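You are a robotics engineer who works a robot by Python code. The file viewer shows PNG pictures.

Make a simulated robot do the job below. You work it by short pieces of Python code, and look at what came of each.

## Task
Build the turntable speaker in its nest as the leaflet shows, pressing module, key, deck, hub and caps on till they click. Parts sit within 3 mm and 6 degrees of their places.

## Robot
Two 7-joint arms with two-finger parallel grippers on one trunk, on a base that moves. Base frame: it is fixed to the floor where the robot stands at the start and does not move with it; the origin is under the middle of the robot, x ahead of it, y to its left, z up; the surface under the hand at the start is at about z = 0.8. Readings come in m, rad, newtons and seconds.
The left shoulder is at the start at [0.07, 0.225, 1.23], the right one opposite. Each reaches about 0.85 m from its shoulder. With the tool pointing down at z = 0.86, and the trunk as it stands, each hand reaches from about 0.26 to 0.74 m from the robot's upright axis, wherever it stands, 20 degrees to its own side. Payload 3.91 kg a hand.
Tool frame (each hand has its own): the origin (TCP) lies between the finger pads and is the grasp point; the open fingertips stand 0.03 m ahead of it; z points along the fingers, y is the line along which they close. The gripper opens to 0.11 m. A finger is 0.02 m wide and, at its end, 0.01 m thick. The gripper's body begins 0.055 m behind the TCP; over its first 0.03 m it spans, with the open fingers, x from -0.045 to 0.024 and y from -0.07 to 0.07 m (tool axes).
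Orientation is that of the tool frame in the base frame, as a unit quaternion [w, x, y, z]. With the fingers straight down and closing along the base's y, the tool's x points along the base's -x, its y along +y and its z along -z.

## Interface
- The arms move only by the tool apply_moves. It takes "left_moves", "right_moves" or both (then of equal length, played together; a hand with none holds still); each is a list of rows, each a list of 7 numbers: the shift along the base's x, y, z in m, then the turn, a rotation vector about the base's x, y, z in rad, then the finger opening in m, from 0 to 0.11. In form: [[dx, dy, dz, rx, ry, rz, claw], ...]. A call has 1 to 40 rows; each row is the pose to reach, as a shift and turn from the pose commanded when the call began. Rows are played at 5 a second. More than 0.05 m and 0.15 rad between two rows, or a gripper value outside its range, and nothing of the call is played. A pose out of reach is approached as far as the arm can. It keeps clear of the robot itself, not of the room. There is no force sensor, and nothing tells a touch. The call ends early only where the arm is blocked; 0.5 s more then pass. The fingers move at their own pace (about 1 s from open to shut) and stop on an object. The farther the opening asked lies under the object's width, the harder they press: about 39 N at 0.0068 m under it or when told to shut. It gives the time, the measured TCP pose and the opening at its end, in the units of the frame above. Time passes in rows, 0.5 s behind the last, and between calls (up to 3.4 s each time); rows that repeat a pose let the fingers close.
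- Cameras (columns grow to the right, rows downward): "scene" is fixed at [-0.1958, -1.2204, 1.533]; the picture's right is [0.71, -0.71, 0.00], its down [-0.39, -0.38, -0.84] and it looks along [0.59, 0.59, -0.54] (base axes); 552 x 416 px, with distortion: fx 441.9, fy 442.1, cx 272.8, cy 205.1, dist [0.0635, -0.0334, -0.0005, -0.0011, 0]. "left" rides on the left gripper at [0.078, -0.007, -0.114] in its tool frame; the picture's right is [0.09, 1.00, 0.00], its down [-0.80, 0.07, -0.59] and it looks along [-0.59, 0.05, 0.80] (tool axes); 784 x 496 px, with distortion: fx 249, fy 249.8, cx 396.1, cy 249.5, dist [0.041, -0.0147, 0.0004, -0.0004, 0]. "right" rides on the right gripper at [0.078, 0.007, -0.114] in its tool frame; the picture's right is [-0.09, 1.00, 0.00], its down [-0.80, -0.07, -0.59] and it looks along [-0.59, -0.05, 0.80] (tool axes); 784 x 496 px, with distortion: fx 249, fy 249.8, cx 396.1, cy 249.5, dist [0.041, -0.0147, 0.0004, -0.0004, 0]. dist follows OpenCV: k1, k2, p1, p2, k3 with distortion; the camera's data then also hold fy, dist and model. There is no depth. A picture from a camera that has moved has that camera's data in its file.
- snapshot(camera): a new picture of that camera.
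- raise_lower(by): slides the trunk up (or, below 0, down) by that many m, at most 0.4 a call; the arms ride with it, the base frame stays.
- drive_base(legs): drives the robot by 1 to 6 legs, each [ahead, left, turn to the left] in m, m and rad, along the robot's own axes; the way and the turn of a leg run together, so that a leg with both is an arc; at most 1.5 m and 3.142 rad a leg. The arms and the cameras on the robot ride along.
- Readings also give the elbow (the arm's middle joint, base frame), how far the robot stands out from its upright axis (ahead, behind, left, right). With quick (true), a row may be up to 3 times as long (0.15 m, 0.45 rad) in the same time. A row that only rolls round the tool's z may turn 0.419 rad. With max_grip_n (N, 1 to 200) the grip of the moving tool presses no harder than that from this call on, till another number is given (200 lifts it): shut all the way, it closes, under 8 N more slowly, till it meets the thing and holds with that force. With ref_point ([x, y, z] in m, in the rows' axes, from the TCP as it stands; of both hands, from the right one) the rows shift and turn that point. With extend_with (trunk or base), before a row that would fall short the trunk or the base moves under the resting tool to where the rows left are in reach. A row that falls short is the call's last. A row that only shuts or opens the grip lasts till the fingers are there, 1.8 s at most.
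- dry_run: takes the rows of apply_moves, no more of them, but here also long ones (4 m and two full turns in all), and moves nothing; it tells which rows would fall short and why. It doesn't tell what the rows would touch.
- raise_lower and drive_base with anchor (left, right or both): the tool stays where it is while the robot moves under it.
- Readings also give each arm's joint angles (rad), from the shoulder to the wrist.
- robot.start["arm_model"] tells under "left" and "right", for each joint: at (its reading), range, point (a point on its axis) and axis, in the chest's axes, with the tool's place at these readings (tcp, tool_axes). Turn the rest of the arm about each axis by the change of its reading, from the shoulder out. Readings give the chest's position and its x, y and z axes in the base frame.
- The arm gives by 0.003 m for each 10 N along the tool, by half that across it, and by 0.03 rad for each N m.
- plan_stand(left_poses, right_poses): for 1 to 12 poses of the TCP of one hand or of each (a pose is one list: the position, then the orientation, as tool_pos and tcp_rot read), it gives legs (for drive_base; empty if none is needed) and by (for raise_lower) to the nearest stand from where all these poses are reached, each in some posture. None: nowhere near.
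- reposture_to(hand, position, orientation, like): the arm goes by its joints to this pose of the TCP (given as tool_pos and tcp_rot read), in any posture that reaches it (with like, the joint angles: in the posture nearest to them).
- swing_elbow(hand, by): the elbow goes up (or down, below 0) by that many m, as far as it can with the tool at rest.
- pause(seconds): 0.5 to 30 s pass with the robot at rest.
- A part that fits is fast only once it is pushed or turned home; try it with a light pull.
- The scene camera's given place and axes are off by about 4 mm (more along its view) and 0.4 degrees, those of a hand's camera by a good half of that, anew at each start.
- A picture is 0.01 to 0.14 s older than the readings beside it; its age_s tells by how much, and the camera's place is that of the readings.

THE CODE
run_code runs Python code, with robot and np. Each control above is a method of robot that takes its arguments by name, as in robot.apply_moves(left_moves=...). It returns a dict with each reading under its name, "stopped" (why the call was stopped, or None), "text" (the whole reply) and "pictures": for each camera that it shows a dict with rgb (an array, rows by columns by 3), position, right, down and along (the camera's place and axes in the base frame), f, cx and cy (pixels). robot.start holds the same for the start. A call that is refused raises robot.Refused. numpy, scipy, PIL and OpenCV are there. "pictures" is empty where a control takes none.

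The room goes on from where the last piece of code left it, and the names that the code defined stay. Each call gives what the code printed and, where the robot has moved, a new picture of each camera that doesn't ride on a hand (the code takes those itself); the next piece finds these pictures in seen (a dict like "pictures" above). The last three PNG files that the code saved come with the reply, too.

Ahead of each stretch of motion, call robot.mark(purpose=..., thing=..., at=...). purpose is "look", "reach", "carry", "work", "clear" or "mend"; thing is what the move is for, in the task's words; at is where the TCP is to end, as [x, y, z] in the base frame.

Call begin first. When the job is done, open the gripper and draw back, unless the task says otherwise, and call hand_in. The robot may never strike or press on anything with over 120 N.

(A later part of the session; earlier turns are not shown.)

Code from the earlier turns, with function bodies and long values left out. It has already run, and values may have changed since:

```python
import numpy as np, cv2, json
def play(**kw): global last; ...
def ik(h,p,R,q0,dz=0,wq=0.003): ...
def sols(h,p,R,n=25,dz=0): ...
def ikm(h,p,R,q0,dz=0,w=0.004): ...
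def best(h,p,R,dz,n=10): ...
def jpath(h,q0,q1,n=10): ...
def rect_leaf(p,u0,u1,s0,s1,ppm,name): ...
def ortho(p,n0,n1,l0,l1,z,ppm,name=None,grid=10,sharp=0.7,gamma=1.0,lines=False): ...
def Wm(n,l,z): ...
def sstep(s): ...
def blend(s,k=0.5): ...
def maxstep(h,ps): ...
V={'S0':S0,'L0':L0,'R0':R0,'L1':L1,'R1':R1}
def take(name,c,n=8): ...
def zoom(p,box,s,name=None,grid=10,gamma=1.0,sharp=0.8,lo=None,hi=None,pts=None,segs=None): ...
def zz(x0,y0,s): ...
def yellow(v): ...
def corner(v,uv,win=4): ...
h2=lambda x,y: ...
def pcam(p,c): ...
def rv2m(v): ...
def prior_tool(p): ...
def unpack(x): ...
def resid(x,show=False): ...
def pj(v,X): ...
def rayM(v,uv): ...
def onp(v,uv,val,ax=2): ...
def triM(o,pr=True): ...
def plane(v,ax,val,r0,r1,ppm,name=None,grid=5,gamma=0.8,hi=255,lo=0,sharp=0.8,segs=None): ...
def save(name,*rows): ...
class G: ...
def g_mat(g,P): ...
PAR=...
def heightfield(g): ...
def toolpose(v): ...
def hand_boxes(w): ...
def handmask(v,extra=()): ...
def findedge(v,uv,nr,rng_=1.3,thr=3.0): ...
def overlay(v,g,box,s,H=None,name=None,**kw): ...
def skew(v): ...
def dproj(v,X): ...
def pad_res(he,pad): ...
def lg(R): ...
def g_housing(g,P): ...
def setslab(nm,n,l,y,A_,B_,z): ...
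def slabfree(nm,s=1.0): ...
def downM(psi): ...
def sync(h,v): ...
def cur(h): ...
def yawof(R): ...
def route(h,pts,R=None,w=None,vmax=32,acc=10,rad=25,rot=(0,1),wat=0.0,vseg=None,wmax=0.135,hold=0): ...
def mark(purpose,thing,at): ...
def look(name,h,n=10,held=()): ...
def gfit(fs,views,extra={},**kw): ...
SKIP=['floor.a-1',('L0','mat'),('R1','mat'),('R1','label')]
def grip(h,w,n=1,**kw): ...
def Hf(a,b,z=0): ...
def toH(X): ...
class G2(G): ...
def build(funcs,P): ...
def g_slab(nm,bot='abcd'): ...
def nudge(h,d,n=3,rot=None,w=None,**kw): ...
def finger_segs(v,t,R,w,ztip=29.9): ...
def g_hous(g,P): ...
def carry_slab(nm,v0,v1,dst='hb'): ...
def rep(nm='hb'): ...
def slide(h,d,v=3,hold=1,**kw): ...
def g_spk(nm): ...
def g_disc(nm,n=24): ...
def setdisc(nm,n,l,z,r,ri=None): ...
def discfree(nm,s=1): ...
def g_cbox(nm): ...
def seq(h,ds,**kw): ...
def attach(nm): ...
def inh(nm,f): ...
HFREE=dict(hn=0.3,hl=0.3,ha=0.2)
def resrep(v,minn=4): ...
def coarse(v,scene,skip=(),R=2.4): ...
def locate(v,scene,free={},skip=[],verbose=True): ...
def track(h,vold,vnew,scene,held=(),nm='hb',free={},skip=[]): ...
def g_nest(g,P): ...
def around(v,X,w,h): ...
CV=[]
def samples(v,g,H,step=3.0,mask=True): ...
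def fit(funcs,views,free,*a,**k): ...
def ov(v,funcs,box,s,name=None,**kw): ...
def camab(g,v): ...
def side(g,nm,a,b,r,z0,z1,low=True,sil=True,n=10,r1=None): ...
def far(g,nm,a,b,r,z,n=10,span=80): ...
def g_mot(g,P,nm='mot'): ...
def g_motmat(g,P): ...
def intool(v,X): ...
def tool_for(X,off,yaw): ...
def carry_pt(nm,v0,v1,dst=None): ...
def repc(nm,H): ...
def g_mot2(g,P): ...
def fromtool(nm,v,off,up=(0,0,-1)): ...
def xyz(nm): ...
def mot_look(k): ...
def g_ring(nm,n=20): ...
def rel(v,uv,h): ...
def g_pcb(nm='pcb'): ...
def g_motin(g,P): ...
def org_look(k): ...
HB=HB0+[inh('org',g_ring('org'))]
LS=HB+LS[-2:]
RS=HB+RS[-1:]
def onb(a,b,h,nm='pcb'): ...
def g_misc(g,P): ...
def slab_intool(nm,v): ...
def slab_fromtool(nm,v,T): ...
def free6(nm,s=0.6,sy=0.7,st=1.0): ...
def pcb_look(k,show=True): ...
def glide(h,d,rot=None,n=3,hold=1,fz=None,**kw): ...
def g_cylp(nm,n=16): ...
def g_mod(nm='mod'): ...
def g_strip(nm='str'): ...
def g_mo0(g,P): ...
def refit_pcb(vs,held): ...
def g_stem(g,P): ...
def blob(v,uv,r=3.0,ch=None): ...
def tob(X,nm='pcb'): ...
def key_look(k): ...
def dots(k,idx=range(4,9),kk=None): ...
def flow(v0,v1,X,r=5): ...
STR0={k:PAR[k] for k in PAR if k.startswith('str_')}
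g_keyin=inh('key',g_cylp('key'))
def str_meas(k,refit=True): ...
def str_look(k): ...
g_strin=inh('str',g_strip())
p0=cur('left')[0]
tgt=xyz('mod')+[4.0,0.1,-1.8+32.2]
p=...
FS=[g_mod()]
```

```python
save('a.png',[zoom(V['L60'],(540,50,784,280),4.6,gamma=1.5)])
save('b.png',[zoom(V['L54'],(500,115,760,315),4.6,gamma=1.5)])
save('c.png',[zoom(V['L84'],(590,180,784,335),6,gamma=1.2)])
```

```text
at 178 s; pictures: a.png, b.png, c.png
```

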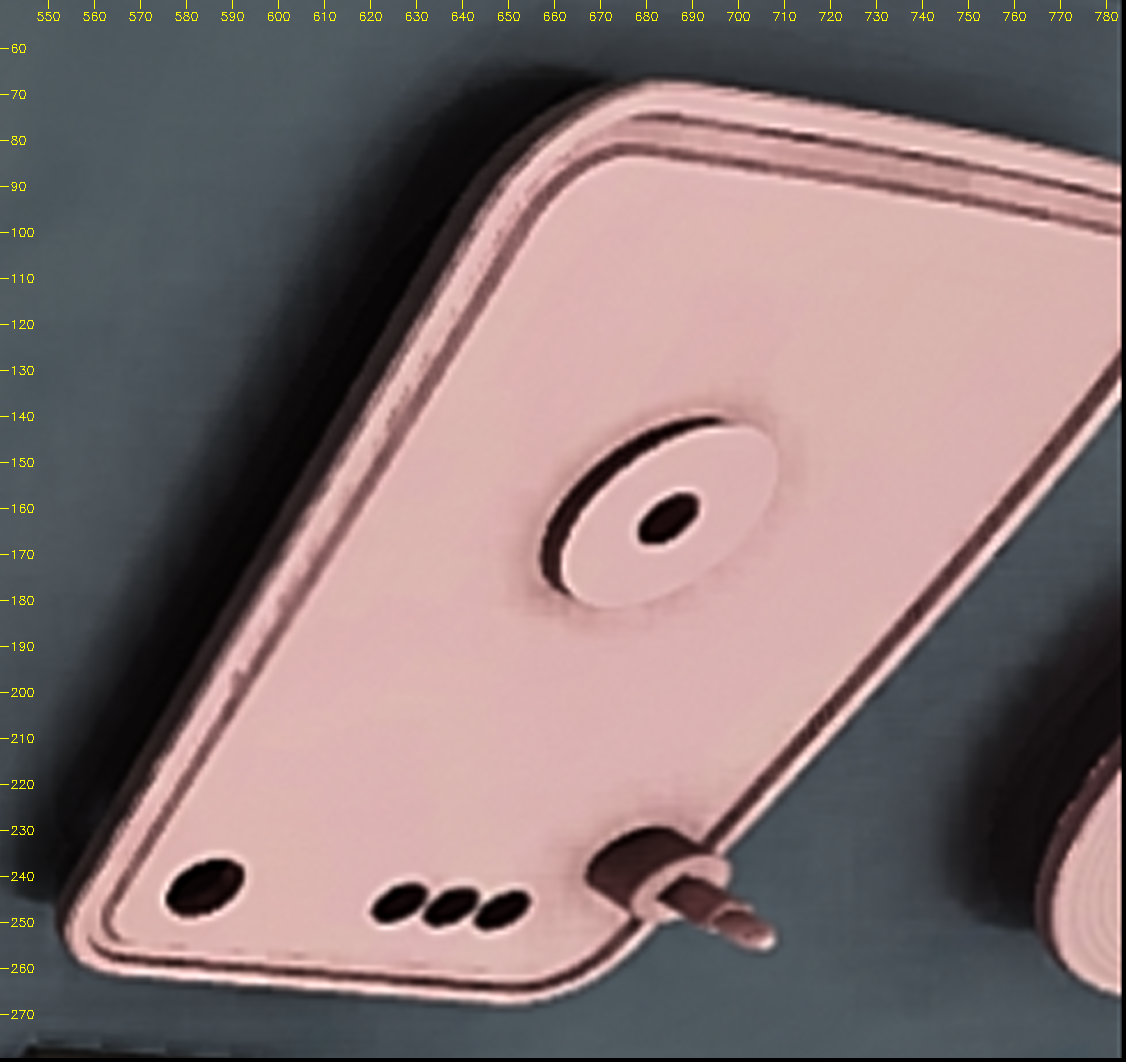

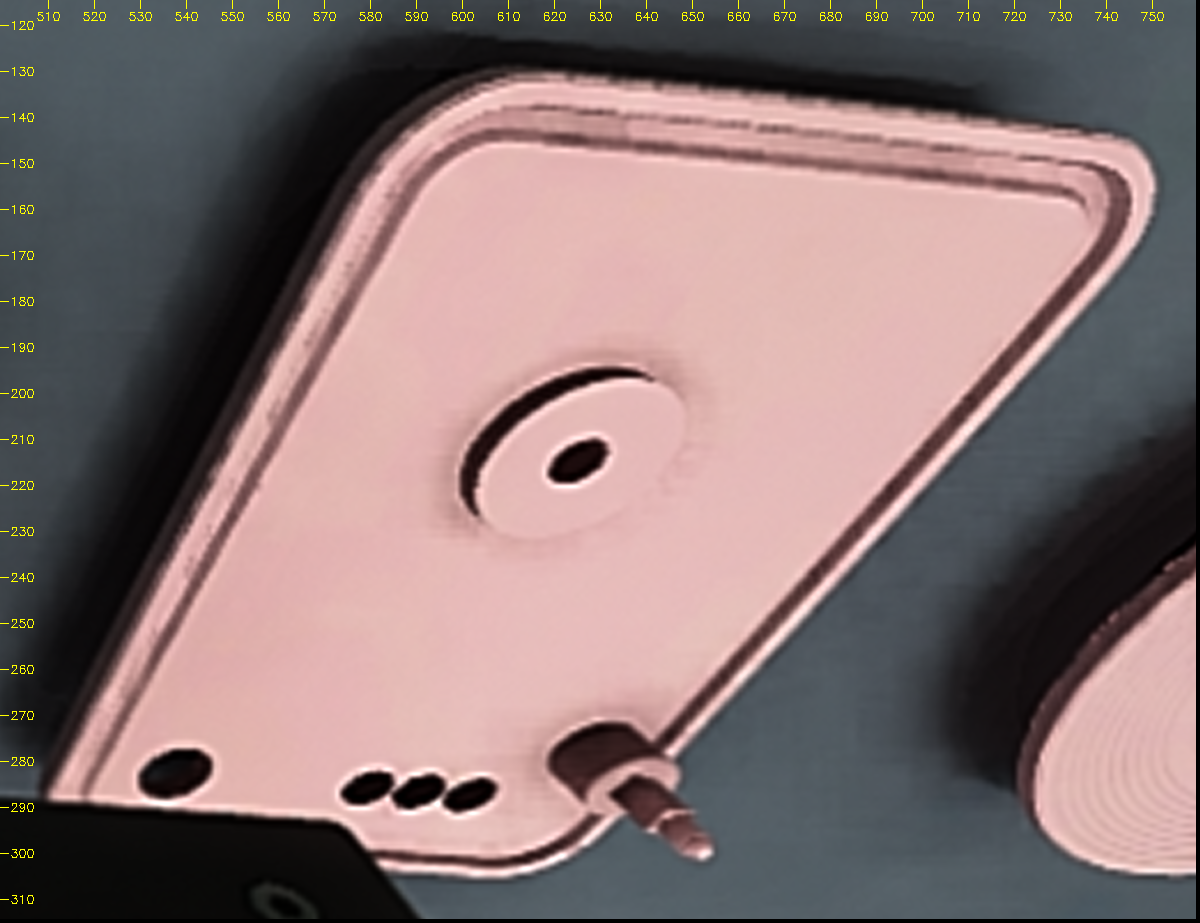

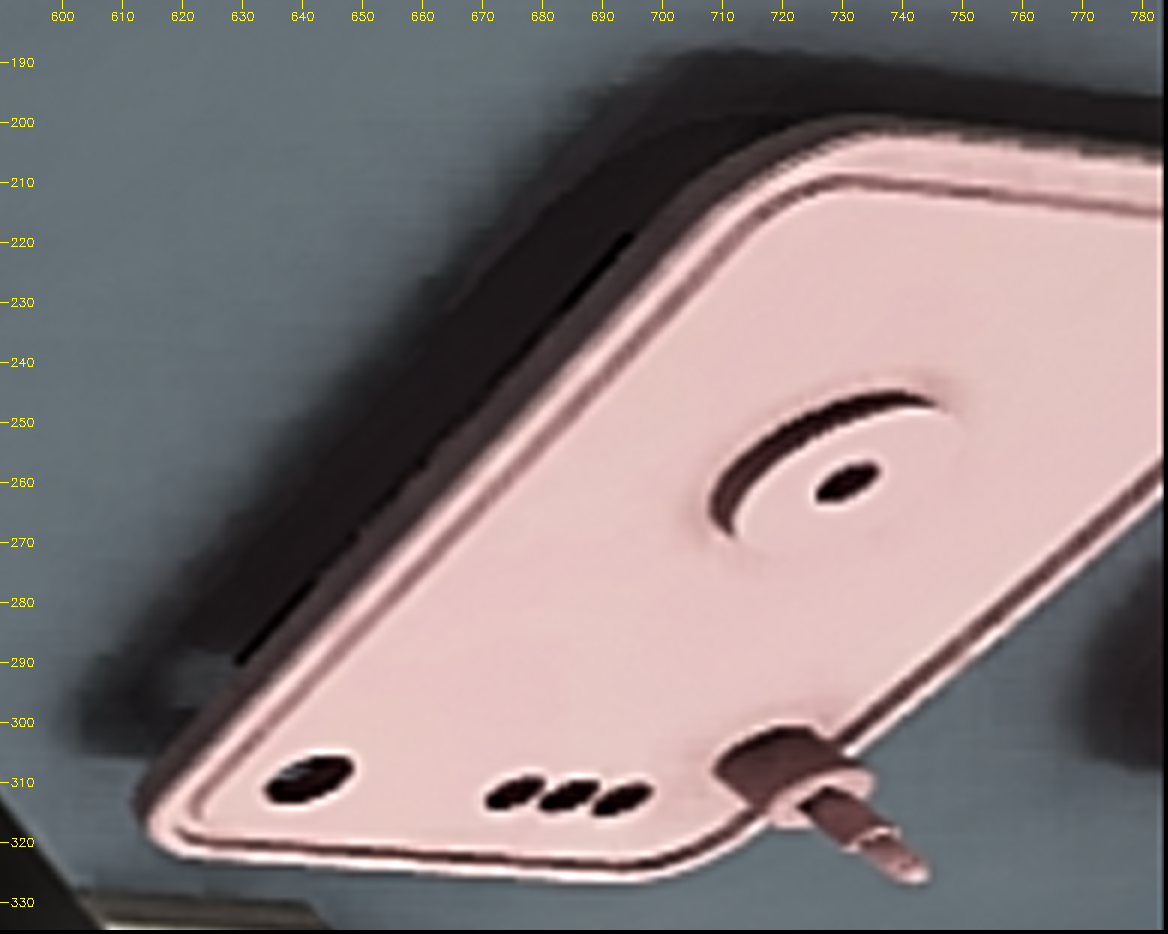

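```python
dk=lambda im:255-im[...,0]
def tb(o,r=5): return triM({v:blob(v,uv,r if v!='L51' else r*1.6,dk) for v,uv in o.items()})
save('a.png',[zoom(V['L51'],(425,0,680,140),4.6,gamma=1.5)],[zoom(V['L51'],(545,55,615,105),10,gamma=1.2)])
kh=tb({'L60':(584,242.5),'L54':(537.7,282.7),'L51':(478,16)},8)
h1=tb({'L60':(626.3,245.7),'L54':(579.3,285.7),'L51':(519,63)},4.2)
h2=tb({'L60':(637.5,246.5),'L54':(590.5,286.5),'L51':(529,73)},4.2)
h3=tb({'L60':(648.7,247.3),'L54':(601.7,287.5),'L51':(538,83)},4.2)
ch=tb({'L60':(685,162),'L54':(625.3,214.7),'L84':(731,260)},7)
for uv in [(700,68.7),(770,82.5),(600,171),(580,204),(620,265.3),(580,262.5),(730,197),(760,163)]: print(uv,onp('L60',uv,829.5))
```

```text
[ 583.5 -246.5  828.5] {'L60': [0.7, -0.2], 'L54': [0.3, -0.1], 'L51': [-1.3, 0.2]}
[ 583.3 -275.   828.7] {'L60': [0.4, -0.1], 'L54': [0.2, 0.0], 'L51': [-0.7, 0.1]}
[ 583.1 -282.9  828.5] {'L60': [0.4, -0.1], 'L54': [0.2, 0.0], 'L51': [-0.7, 0.1]}
[ 582.5 -291.4  827.6] {'L60': [-0.1, 0.1], 'L54': [0.1, -0.0], 'L51': [0.0, -0.0]}
[ 637.9 -269.   830.7] {'L60': [-0.6, 0.3], 'L54': [-0.4, 0.2], 'L84': [0.8, -0.3]}
(700, 68.7) [ 676.96 -247.06  829.5 ]
(770, 82.5) [ 676.56 -284.79  829.5 ]
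(600, 171) [ 629.81 -228.78  829.5 ]
(580, 204) [ 610.1  -228.37  829.5 ]
(620, 265.3) [ 567.46 -279.93  829.5 ]
(580, 262.5) [ 567.38 -251.43  829.5 ]
(730, 197) [ 621.81 -311.9   829.5 ]
(760, 163) [ 641.76 -312.2   829.5 ]
at 178 s; pictures: a.png
```

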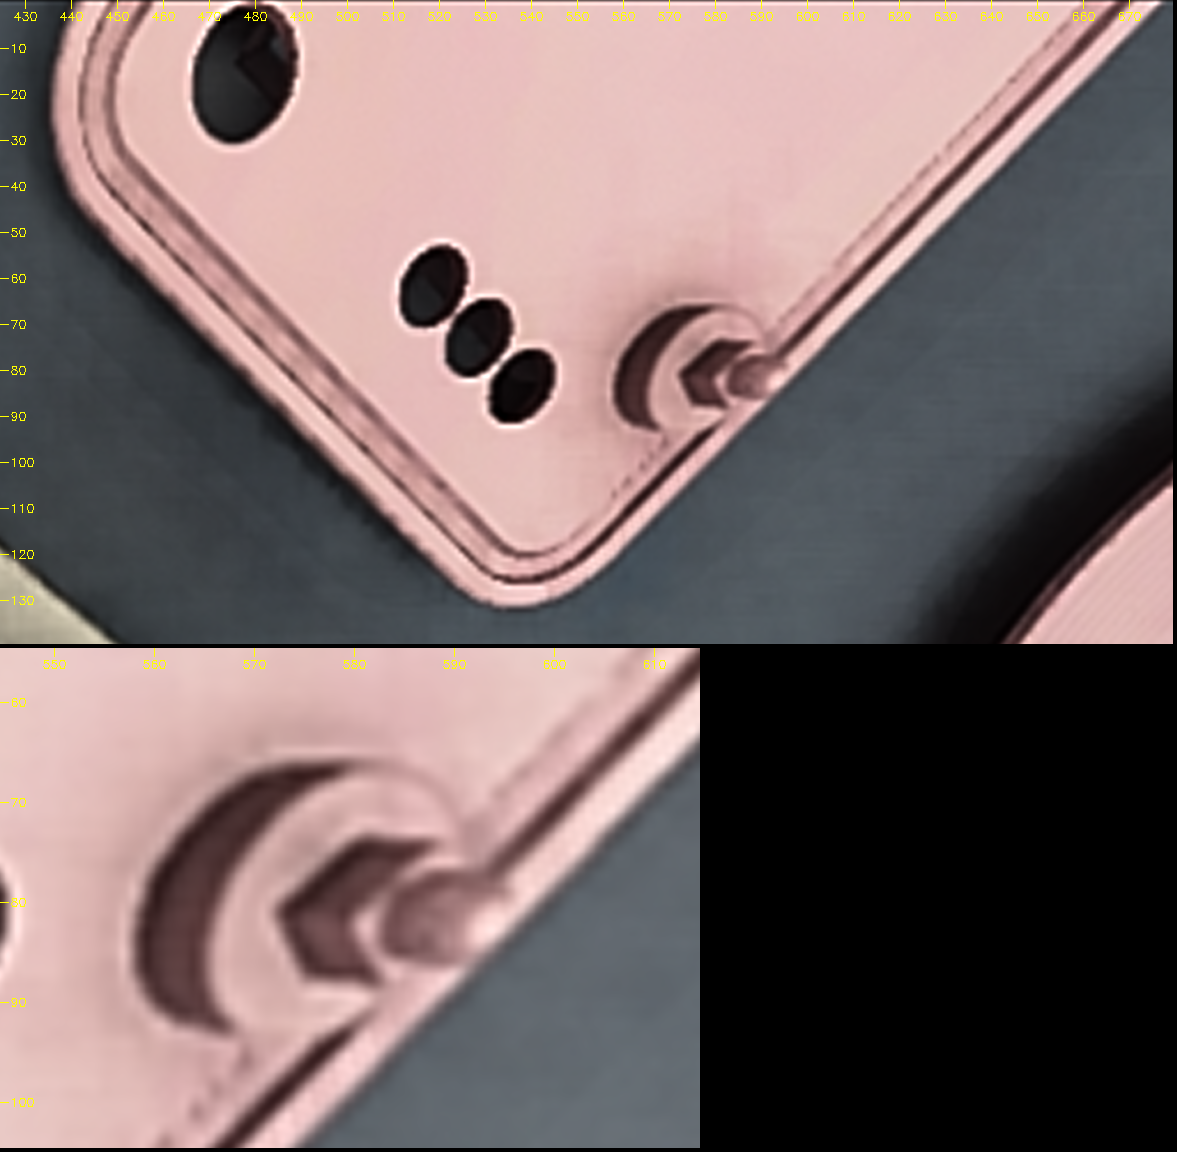

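```python
def near(g,nm,a,b,r,z,n=10,span=70):
    for v in CV:
        d=camab(g,v)-[a,b]; ph=np.degrees(np.arctan2(d[1],d[0])); g.arc(nm+'_near@'+v,a,b,z,r,ph-span,ph+span,n)
def g_deck(nm='dek'):
    def f(g,P):
        z=P[nm+'_z']; g.frame(P[nm+'_n'],P[nm+'_l'],P[nm+'_y'],P.get(nm+'_ta',0),P.get(nm+'_tb',0),z)
        pl=g.rr(nm+'_out',P['dk_A'],P['dk_B'],P['dk_r'],z+P['dk_f']); g.sol.append((nm,pl,None))
        g.arc(nm+'_kh',P['dk_ka'],P['dk_kb'],z,P['dk_kr'],n=14)
        for i in (-1,0,1):
            g.arc(nm+'_sh',P['dk_sa'],P['dk_sb']+i*P['dk_sp'],z,P['dk_sr'],-50,50,4); g.arc(nm+'_sh',P['dk_sa'],P['dk_sb']+i*P['dk_sp'],z,P['dk_sr'],130,230,4)
            if i: g.arc(nm+'_sh',P['dk_sa'],P['dk_sb']+i*P['dk_sp'],z,P['dk_sr'],90*i-35,90*i+35,3)
        a,b=P['dk_ba'],P['dk_bb']
        g.arc(nm+'_ch',a,b,z+P['dk_bh'],P['dk_cr'],n=10); near(g,nm+'_boss',a,b,P['dk_br'],z+P['dk_bh'],span=55); near(g,nm+'_bossb',a,b,P['dk_br'],z,span=55)
        g.cyl(nm+'_boss',a,b,P['dk_br'],z+P['dk_bh'],edge=False)
        a,b=P['dk_pa'],P['dk_pb']
        side(g,nm+'_post',a,b,P['dk_pr'],z,z+P['dk_ph'],n=8); near(g,nm+'_postt',a,b,P['dk_pr'],z+P['dk_ph'],n=6); g.cyl(nm+'_post',a,b,P['dk_pr'],z+P['dk_ph'],edge=False)
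    return f
print(triM({'L60':(688,243),'L54':(637.5,286),'L51':(579,80)}),triM({'L60':(706,253.5),'L54':(652,299.5),'L51':(593.5,82.5)}))
PAR.update(dek_n=622,dek_l=-272.3,dek_z=828.5,dek_y=-0.4,dk_A=55.3,dk_B=42.4,dk_r=12.4,dk_f=0,dk_ka=-38.7,dk_kb=25.6,dk_kr=4.9,dk_sa=-38.7,dk_sb=-10.9,dk_sp=7.7,dk_sr=3.4,
  dk_ba=16,dk_bb=3.5,dk_bh=2.3,dk_cr=2.7,dk_br=10.6,dk_pa=-22,dk_pb=-30,dk_pr=6,dk_ph=8)
save('a.png',[ov('L60',[g_deck()],(540,50,784,280),4.6,gamma=1.5)])
```

```text
[ 593.  -303.   835.8] {'L60': [0.4, -0.1], 'L54': [0.4, 0.1], 'L51': [-0.8, 0.1]}
[ 592.9 -303.5  846.7] {'L60': [0.1, 0.2], 'L54': [0.8, -0.1], 'L51': [-0.9, -0.0]}
[ 593.00765007 -302.99083353  835.79220124] [ 592.90698975 -303.4602145   846.72412905]
at 178 s; pictures: a.png
```

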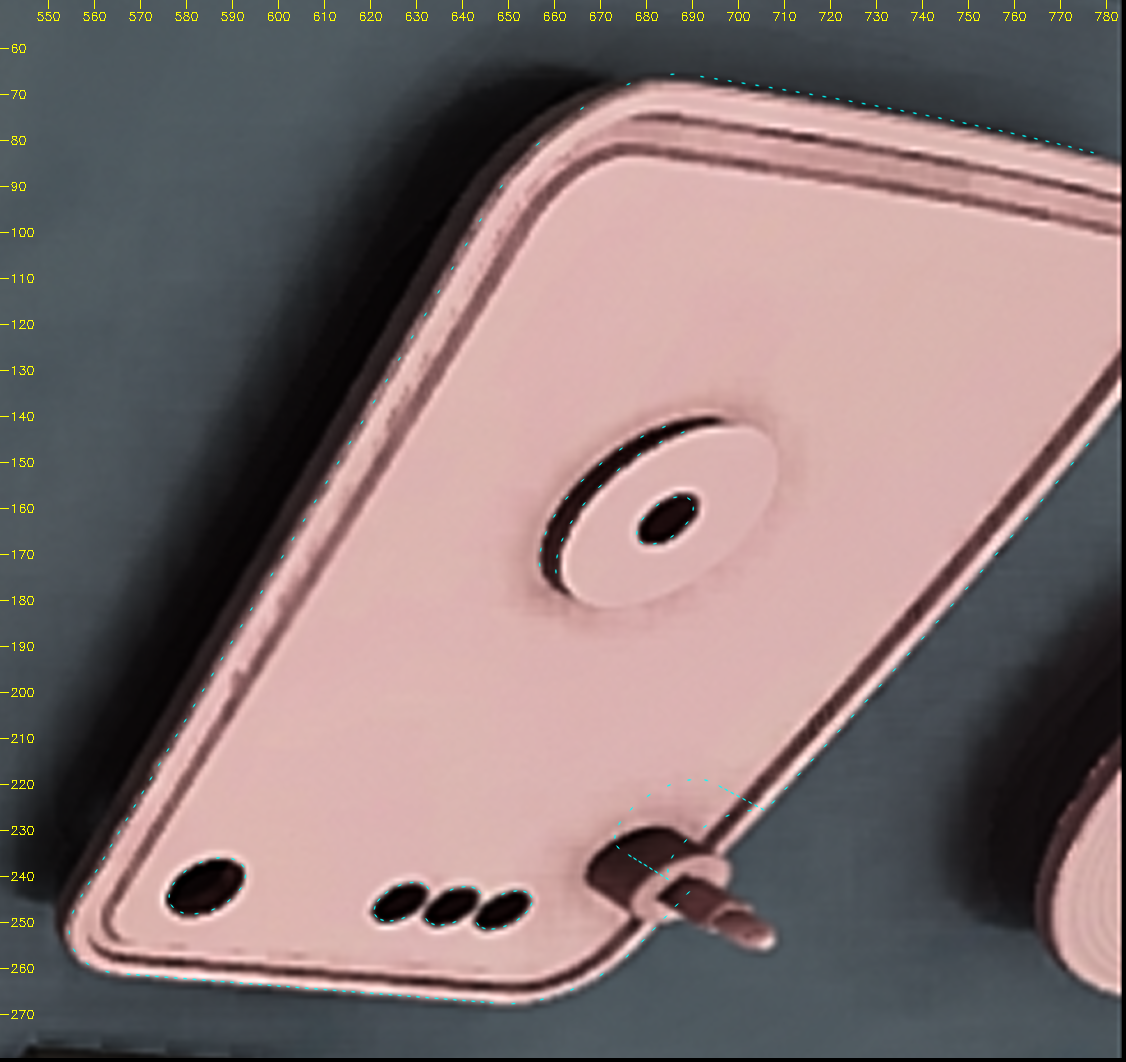

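```python
PAR.update(dk_pa=-28.8,dk_pb=-30.9,dk_ph=7.2,dk_pr=5.8,dk_A=55.0,dek_n=621.8)
for k,v in STR0.items(): PAR[k.replace('str_','sr0_')]=v
PAR.update(ky0_n=644.77,ky0_l=-158.06,ky0_z=829.54,ky0_r=4.32,ky0_H=10.73)
HN={k:PAR[k] for k in ('hn','hl','ha')}
PAR.update(hn=469.5,hl=-272.4,ha=-0.38)
sc=[g_hous,g_nest,g_pcb('pc0'),g_cylp('ky0'),g_mod(),g_strip('sr0'),g_deck()]+LS[-2:]
vs=['L28','L38','L47','L51','L49','L54','L60','L61','L69','L77','L84']
sk=SKIP+[(v,'pc0') for v in ['L69','L77','L84']]+[(v,'ky0') for v in ['L77','L84']]+[('L84','sr0')]
for v in ['L49','L51']: V[v]['held']=[(-12,14,-13,13,5,54)]
fr={k:0.8 for k in PAR if k.startswith(('dk_','dek_','mod_n','mod_l','mod_z','mod_y','sr0_n','sr0_l','sr0_z','sr0_y','ky0_n','ky0_l','ky0_z','pc0_n','pc0_l','pc0_z','pc0_y'))}
fit(sc,vs,fr,rngs=(2,1.5,1.1,1,0.9),skip=sk,verbose=2)
PAR.update(HN)
print(np.round(slab_intool('mod','L84'),3))
save('a.png',[ov('L60',[g_deck()],(540,50,784,280),4.6,gamma=1.5)])
save('b.png',[ov('L51',[g_deck()],(425,0,680,140),4.6,gamma=1.5)],[ov('L84',[g_deck()],(590,180,784,335),4,gamma=1.2)])
```

```text
edges {'L28': (726, 0.23), 'L38': (264, 0.23), 'L47': (208, 0.22), 'L51': (591, 0.24), 'L49': (590, 0.24), 'L54': (480, 0.23), 'L60': (536, 0.21), 'L61': (546, 0.18), 'L69': (325, 0.28), 'L77': (187, 0.29), 'L84': (141, 0.21)}
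mod_n=645.31(0.08)  mod_l=-43.43(0.09)  mod_z=821.72(0.12)  mod_y=0.03(0.14)  pc0_n=579.73(0.05)  pc0_l=-122.94(0.07)  pc0_z=820.57(0.10)  pc0_y=-0.22(0.06)  dek_n=621.60(0.05)  dek_l=-273.14(0.08)  dek_z=827.98(0.09)  dek_y=-0.24(0.05)  dk_A=55.58(0.04)  dk_B=42.27(0.04)  dk_r=12.88(0.12)  dk_f=-0.02(0.07)  dk_ka=-38.76(0.05)  dk_kb=25.90(0.09)  dk_kr=5.03(0.03)  dk_sa=-38.72(0.04)  dk_sb=-10.73(0.08)  dk_sp=7.72(0.04)  dk_sr=3.40(0.02)  dk_ba=16.82(0.05)  dk_bb=3.87(0.10)  dk_bh=2.75(0.05)  dk_cr=2.80(0.03)  dk_br=10.53(0.05)  dk_pa=-28.53(0.05)  dk_pb=-30.27(0.09)  dk_pr=5.52(0.03)  dk_ph=7.18(0.07)  sr0_n=621.11(0.08)  sr0_l=-3.44(0.10)  sr0_z=812.80(0.12)  sr0_y=-89.00(0.08)  ky0_n=644.98(0.07)  ky0_l=-158.05(0.09)  ky0_z=829.64(0.16)
  L28 tool [509.46 -40.98 872.3 ] vs reading [-0.31 -0.66  0.01] [ 1.3  0.7 -0.9] sd [0.15 0.09 0.14]
  L38 tool [434.16 -68.48 867.57] vs reading [ 0.44 -0.23 -0.7 ] [-0.6  0.3 -1.2] sd [0.19 0.25 0.24]
  L47 tool [612.89 -41.37 861.87] vs reading [ 0.9   0.01 -0.09] [ 0.3 -0.4  0.1] sd [0.2  0.18 0.2 ]
  L51 tool [ 486.07 -268.91  874.72] vs reading [0.4  0.01 0.32] [-0.1 -0.3 -0.1] sd [0.13 0.13 0.06]
  L49 tool [ 484.72 -268.73  882.05] vs reading [ 0.33  0.23 -0.07] [ 0.2 -0.3  0.3] sd [0.13 0.14 0.06]
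  L54 tool [ 618.22 -146.45  842.6 ] vs reading [ 0.41 -0.43 -0.07] [0.9 0.  0.3] sd [0.13 0.13 0.11]
  L60 tool [ 592.67 -119.33  856.89] vs reading [ 0.94 -0.69 -0.8 ] [0.3 0.3 0.2] sd [0.13 0.13 0.11]
  L61 tool [ 590.16 -118.32  855.44] vs reading [1.21 0.03 0.16] [0.5 0.  0. ] sd [0.13 0.12 0.11]
  L69 tool [ 645.64 -157.89  856.63] vs reading [-0.28 -1.16 -0.02] [1.5 0.4 1.7] sd [0.16 0.17 0.14]
  L77 tool [619.68  -3.62 849.42] vs reading [-0.31 -0.28  0.15] [-1.7 -0.4 -0.6] sd [0.19 0.16 0.22]
  L84 tool [649.4  -43.46 852.79] vs reading [-0.65 -0.45 -0.85] [ 0.6  0.2 -0.4] sd [0.22 0.19 0.23]
[[-3.9860e+00 -1.9000e-01  3.1082e+01]
 [ 1.0000e+00  3.0000e-03 -3.0000e-03]
 [ 3.0000e-03 -1.0000e+00 -5.0000e-03]]
at 178 s; pictures: a.png, b.png
```

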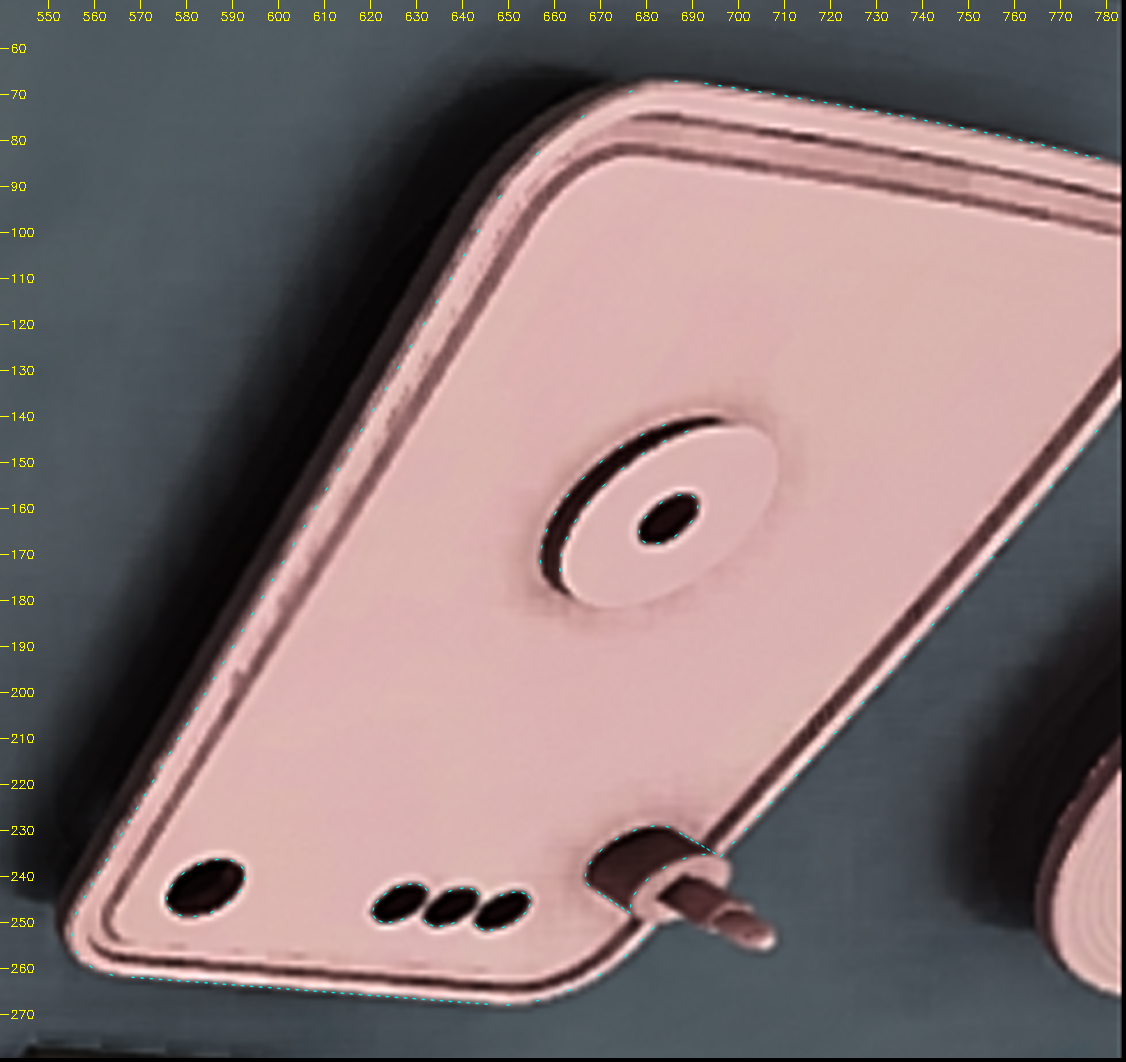

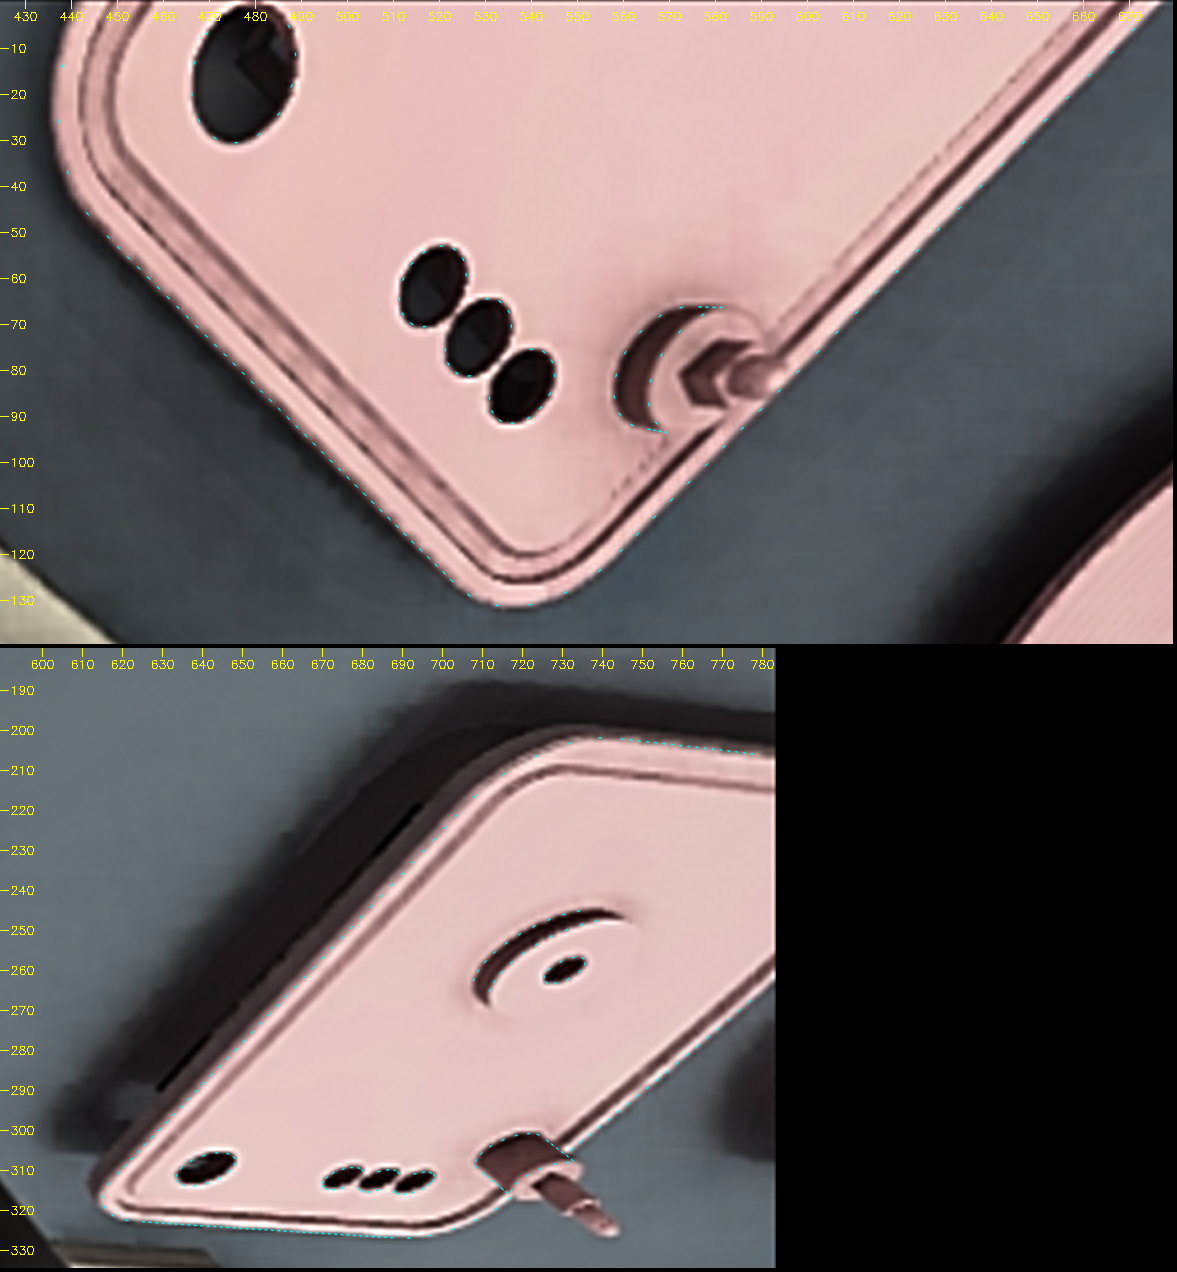

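```python
nudge('left',[0,0.3,-1.1],3)
FS=[g_mod(),g_deck()]
look('L85','left'); CV[:]=['L85']; coarse('L85',FS); fit(FS,['L85'],{},skip=SKIP)
print(np.round(slab_intool('mod','L85'),3))
T=slab_intool('mod','L85')[0]
if 29.1<T[2]<30.3 and abs(T[1]-0.1)<0.8:
    grip('left',0,max_grip_n=28)
    look('L86','left'); CV[:]=['L86']; coarse('L86',FS); fit(FS,['L86'],{},skip=SKIP)
    print(np.round(slab_intool('mod','L86'),3))
    save('a.png',[ov('L86',FS,(350,185,440,245),10,gamma=0.7)])
```

```text
left t=178.7 M pos [ 0.6481 -0.0426  0.8511] err mm [-1.1  0.5 -0.1] rot err mrad [-4.7  5.4  3.4] w 0.0311 q [1.698, 0.227, -2.29, 0.75, -1.147, 0.581, -0.969] stopped: None
edges {'L85': (142, 0.22)}
  L85 tool [649.31 -43.59 850.78] vs reading [ 0.54 -0.4  -0.42] [ 0.6 -0.2  0.3] sd [0.2  0.16 0.21]
[[-3.8640e+00 -3.2900e-01  2.9072e+01]
 [ 1.0000e+00  3.0000e-03 -5.0000e-03]
 [ 3.0000e-03 -1.0000e+00 -5.0000e-03]]
at 179 s; pictures: scene
```

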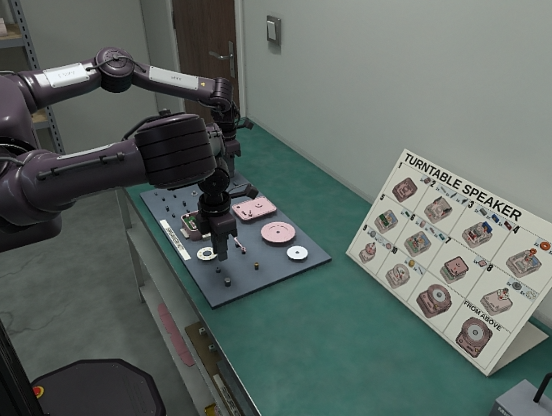

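```python
nudge('left',[0,0.2,0.6],1)
grip('left',0,max_grip_n=28)
look('L86','left'); CV[:]=['L86']; coarse('L86',FS); fit(FS[1:]+[g_mat],['L86'],{},skip=SKIP+['mat.a1'])
MOD0={k:PAR[k] for k in PAR if k.startswith('mod_')}
fit(FS[:1],['L86'],{'mod_n':0.4,'mod_l':0.6,'mod_y':0.6,'mod_z':0.15},pose_free=[])
print(np.round(slab_intool('mod','L86'),3))
save('a.png',[ov('L86',FS,(350,185,440,245),10,gamma=0.7)])
```

```text
left t=179.4 M pos [ 0.6483 -0.0424  0.8524] err mm [-0.9  0.4  0.6] rot err mrad [-4.7  5.4  3.4] w 0.0311 q [1.7, 0.23, -2.288, 0.756, -1.147, 0.579, -0.969] stopped: None
left t=180.8 M pos [ 0.6485 -0.0427  0.8525] err mm [-0.7  0.1  0.7] rot err mrad [-5.9 -0.8  1.4] w 0.0221 q [1.702, 0.236, -2.283, 0.763, -1.143, 0.572, -0.967] stopped: None
edges {'L86': (90, 0.21)}
  L86 tool [649.68 -43.15 851.66] vs reading [ 0.7  -0.41 -0.68] [0.6 0.  0.4] sd [0.29 0.22 0.19]
edges {'L86': (44, 0.3)}
mod_n=645.47(0.11)  mod_l=-43.41(0.09)  mod_y=0.07(0.45)  mod_z=821.70(0.15)
[[-4.2180e+00  4.5000e-02  2.9951e+01]
 [ 1.0000e+00  0.0000e+00  0.0000e+00]
 [ 0.0000e+00 -1.0000e+00 -7.0000e-03]]
at 181 s; pictures: scene, a.png
```

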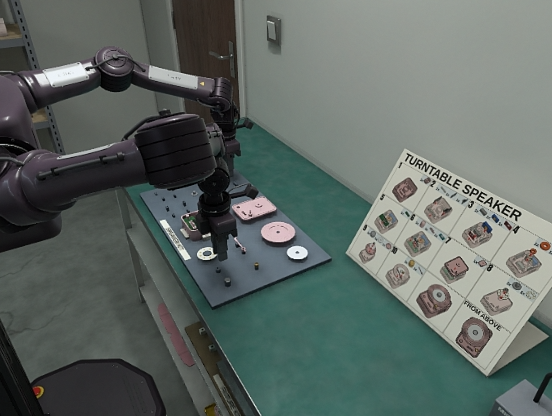

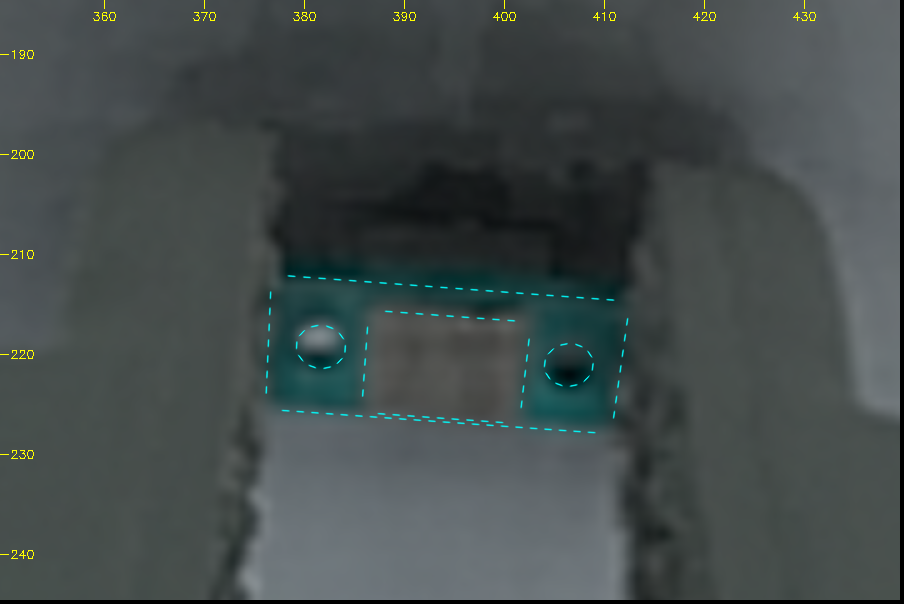

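```python
MODT=slab_intool('mod','L86')
MC=onb(PAR['pb_sa'],PAR['pb_sb'],0); print(MC,toH(MC))
tgt=tool_for([MC[0]+1.0,MC[1],850.5],MODT[0],179.8); print(tgt)
p0=cur('left')[0]
mark('carry','module',tgt-[1,0,8])
p=route('left',[[p0[0],p0[1],893],[tgt[0],tgt[1],900],tgt],179.8,rad=[26,10],vseg=[14,36,7],hold=2)
play(left=p)
def mod_look(k,refit=False,show=True):
    L,R='L%d'%k,'R%d'%k; held=[(-10,1.5,-12,12,27,33)]
    look(L,'left',held=held); locate(L,HB,HFREE)
    look(R,'right'); locate(R,RS,verbose=False)
    slab_fromtool('mod',L,MODT)
    if refit:
        fit([g_pcb()],[L,R],{'pcb_n':0.4,'pcb_l':0.4,'pcb_y':0.4},pose_free=[],rngs=(1.3,1,0.9),occl=HB+[g_pcb(),g_keyin,g_strin],thr=2.5,skip=['pcb_hole','pcb_sw','pcb_pad']); attach('pcb')
    V[L]['held']=()
    fit([g_mod()],[L],free6('mod',0.3,0.3,0.3),pose_free=[],rngs=(1.5,1.2,1),thr=2); print(np.round(slab_intool('mod',L)[0],2))
    for s_ in (1,-1): print('hole',np.round(toH(onb(0,s_*PAR['md_hb'],-1.7,'mod')),2),'pin',np.round(toH(onb(PAR['pb_sa'],PAR['pb_sb']+s_*PAR['md_hb'],6.5)),2))
    sc=[g_pcb(),g_mod(),g_keyin,g_strin]
    save('a.png',[ov(L,sc,(335,185,465,255),8,gamma=0.7)],[ov(R,sc,(70,180,200,245),8,gamma=0.7)])
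mod_look(87,True)
```

```text
[ 442.16535712 -268.08583447  838.29712649] [-27.29083824   4.08392051 838.29712649]
[ 447.38395014 -268.0552164   880.4510782 ]
left t=184.9 M pos [ 0.4472 -0.2683  0.8807] err mm [-0.2 -0.3  0.2] rot err mrad [-5.9 -0.8  4.9] w 0.0221 q [1.801, 0.208, -1.929, 1.665, -1.234, 0.19, -0.126] stopped: None
edges {'L87': (1165, 0.35)}
hn=469.34(0.05)  hl=-272.36(0.05)  ha=-0.27(0.05)
  L87 tool [ 448.54 -268.19  879.98] vs reading [ 0.38  0.   -0.25] [ 0.2  0.4 -0.3] sd [0.14 0.09 0.07]
edges {'L87': (27, 0.58), 'R87': (45, 0.5)}
pcb_n=434.47(0.08)  pcb_l=-272.22(0.14)  pcb_y=-0.54(0.22)
edges {'L87': (52, 0.27)}
mod_n=444.50(0.16)  mod_l=-268.48(0.08)  mod_z=849.96(0.26)  mod_y=0.17(0.28)  mod_ta=-0.03(0.30)  mod_tb=0.08(0.29)
[-4.04  0.1  30.03]
hole [-24.92  11.73 848.27] pin [-26.47  11.78 844.82]
hole [-24.8   -4.2  848.25] pin [-26.55  -4.15 844.78]
at 185 s; pictures: scene, a.png
```

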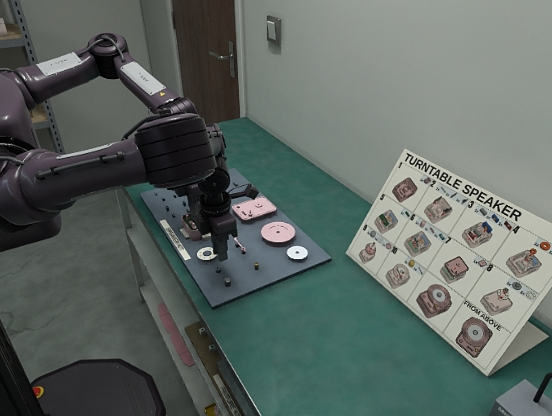

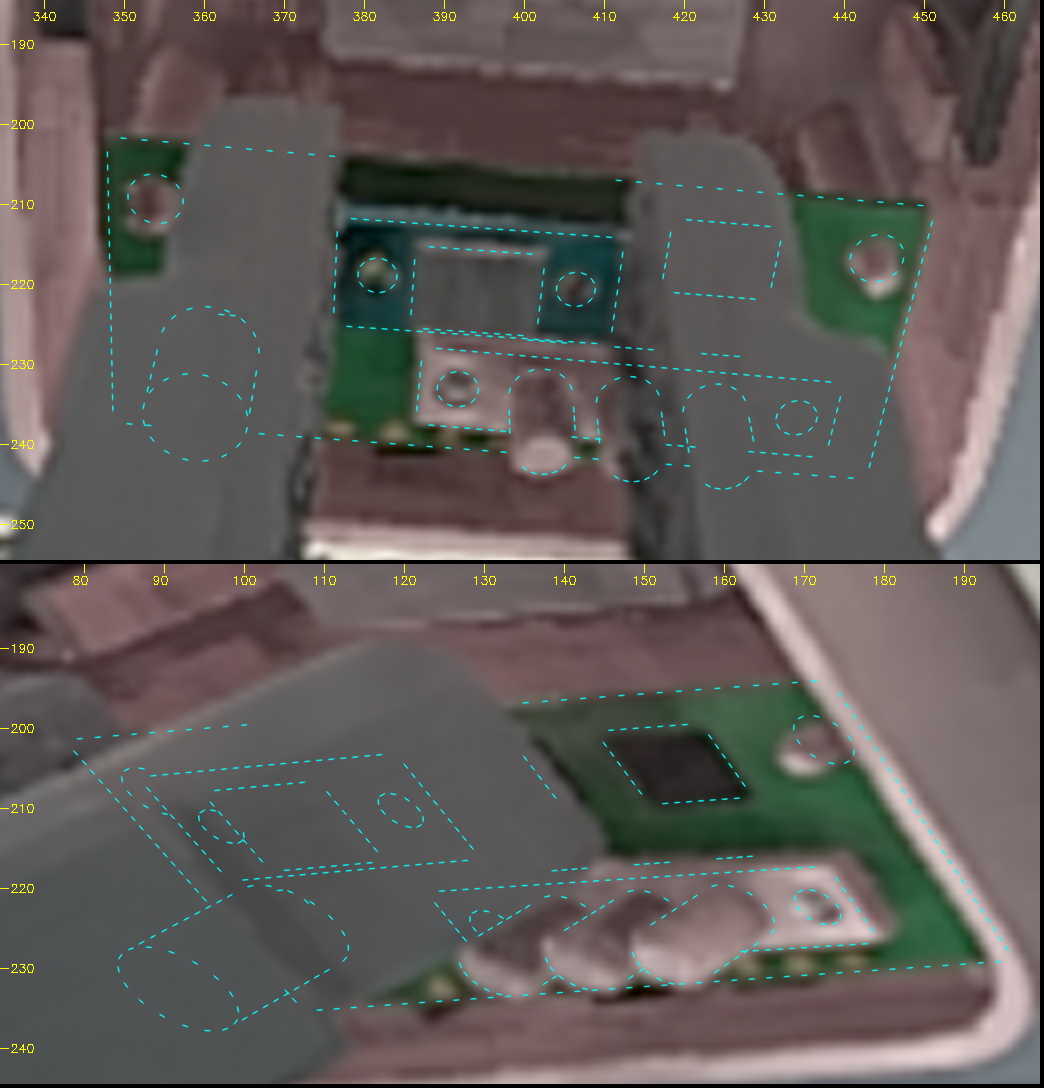

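```python
PAR.update(pcb_n=433.81,pcb_l=-271.95,pcb_y=-0.21)
gold=lambda im:np.clip(im[...,0]-im[...,2]*0.6,0,None)
for k in (79,80):
    L,R='L%d'%k,'R%d'%k
    for s_ in (1,-1):
        X=onb(PAR['pb_sa'],PAR['pb_sb']+s_*PAR['md_hb'],4.6)
        Y=triM({L:blob(L,pj(L,X),3.5,gold),R:blob(R,pj(R,X),5,gold)},False); print(k,s_,np.round(toH(Y),2),np.round(toH(X),2))
for a,b in (('R80','R83'),('R83','R87'),('R80','R87')): print(a,b,flow(a,b,onb(7.9,-21,0.8),6),flow(a,b,onb(-12,-19,0.8),4))
for s_ in (1,-1): print('hole',np.round(toH(onb(0,s_*PAR['md_hb'],-1.7,'mod')),2))
save('a.png',[zoom(V['L87'],(370,200,420,235),18,gamma=0.6,hi=160,pts=[pj('L87',onb(PAR['pb_sa'],PAR['pb_sb']+s_*PAR['md_hb'],6.3)) for s_ in (1,-1)])])
```

```text
79 1 [-27.2   12.08 843.04] [-27.2   12.11 842.92]
79 -1 [-26.94  -3.9  843.05] [-27.19  -3.82 842.88]
80 1 [-27.01  11.93 843.25] [-27.2   12.11 842.92]
80 -1 [-27.07  -3.94 843.22] [-27.19  -3.82 842.88]
R80 R83 [ 0.93  0.   -0.2 ] [ 0.81  4.   -3.9 ]
R83 R87 [ 0.95 -0.2  -0.4 ] [0.93 0.5  0.1 ]
R80 R87 [ 0.93 -0.2  -0.5 ] [ 0.84  4.   -3.8 ]
hole [-24.92  11.73 848.27]
hole [-24.8   -4.2  848.25]
at 185 s; pictures: a.png
```

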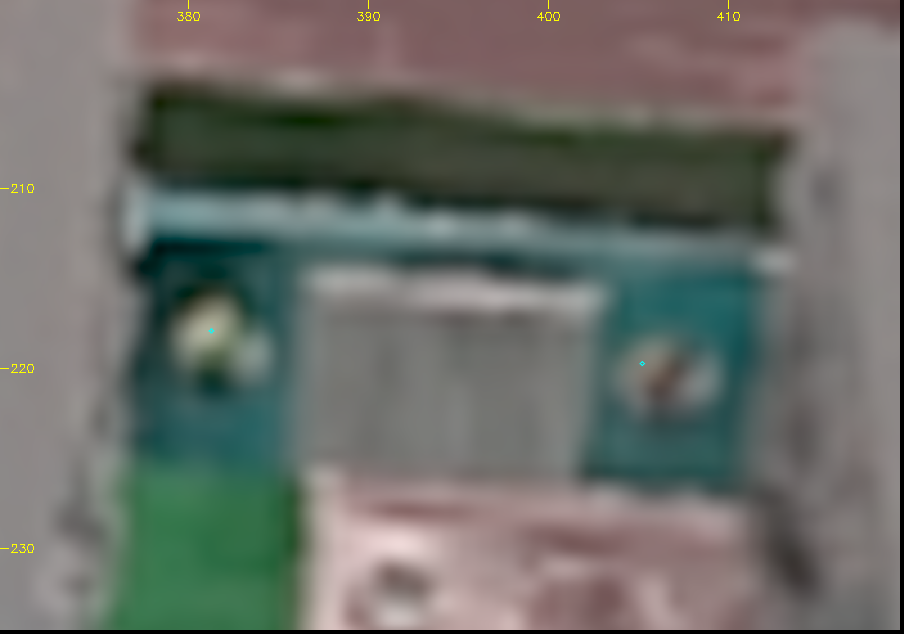

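```python
PAR['pcb_n']+=0.3; PAR['pcb_l']-=0.1; attach('pcb')
MODT=slab_intool('mod','L87')
nudge('left',[-1.8,0.25,-1.7],4)
mod_look(88)
```

```text
left t=185.8 M pos [ 0.4454 -0.268   0.8782] err mm [-0.2 -0.2 -0.6] rot err mrad [-5.9 -0.8  4.9] w 0.0221 q [1.798, 0.209, -1.927, 1.674, -1.234, 0.185, -0.117] stopped: None
edges {'L88': (1202, 0.31)}
hn=469.37(0.05)  hl=-272.34(0.05)  ha=-0.32(0.04)
  L88 tool [ 446.25 -268.4   878.42] vs reading [ 0.71 -0.53 -0.52] [ 0.5  0.9 -0.2] sd [0.13 0.09 0.07]
edges {'L88': (53, 0.48)}
mod_n=442.08(0.16)  mod_l=-268.78(0.08)  mod_z=848.51(0.26)  mod_y=0.24(0.28)  mod_ta=-0.13(0.30)  mod_tb=0.08(0.29)
[-4.13  0.17 29.92]
hole [-27.39  11.37 846.82] pin [-26.95  11.96 844.82]
hole [-27.23  -4.56 846.8 ] pin [-26.91  -3.97 844.78]
at 186 s; pictures: scene, a.png
```

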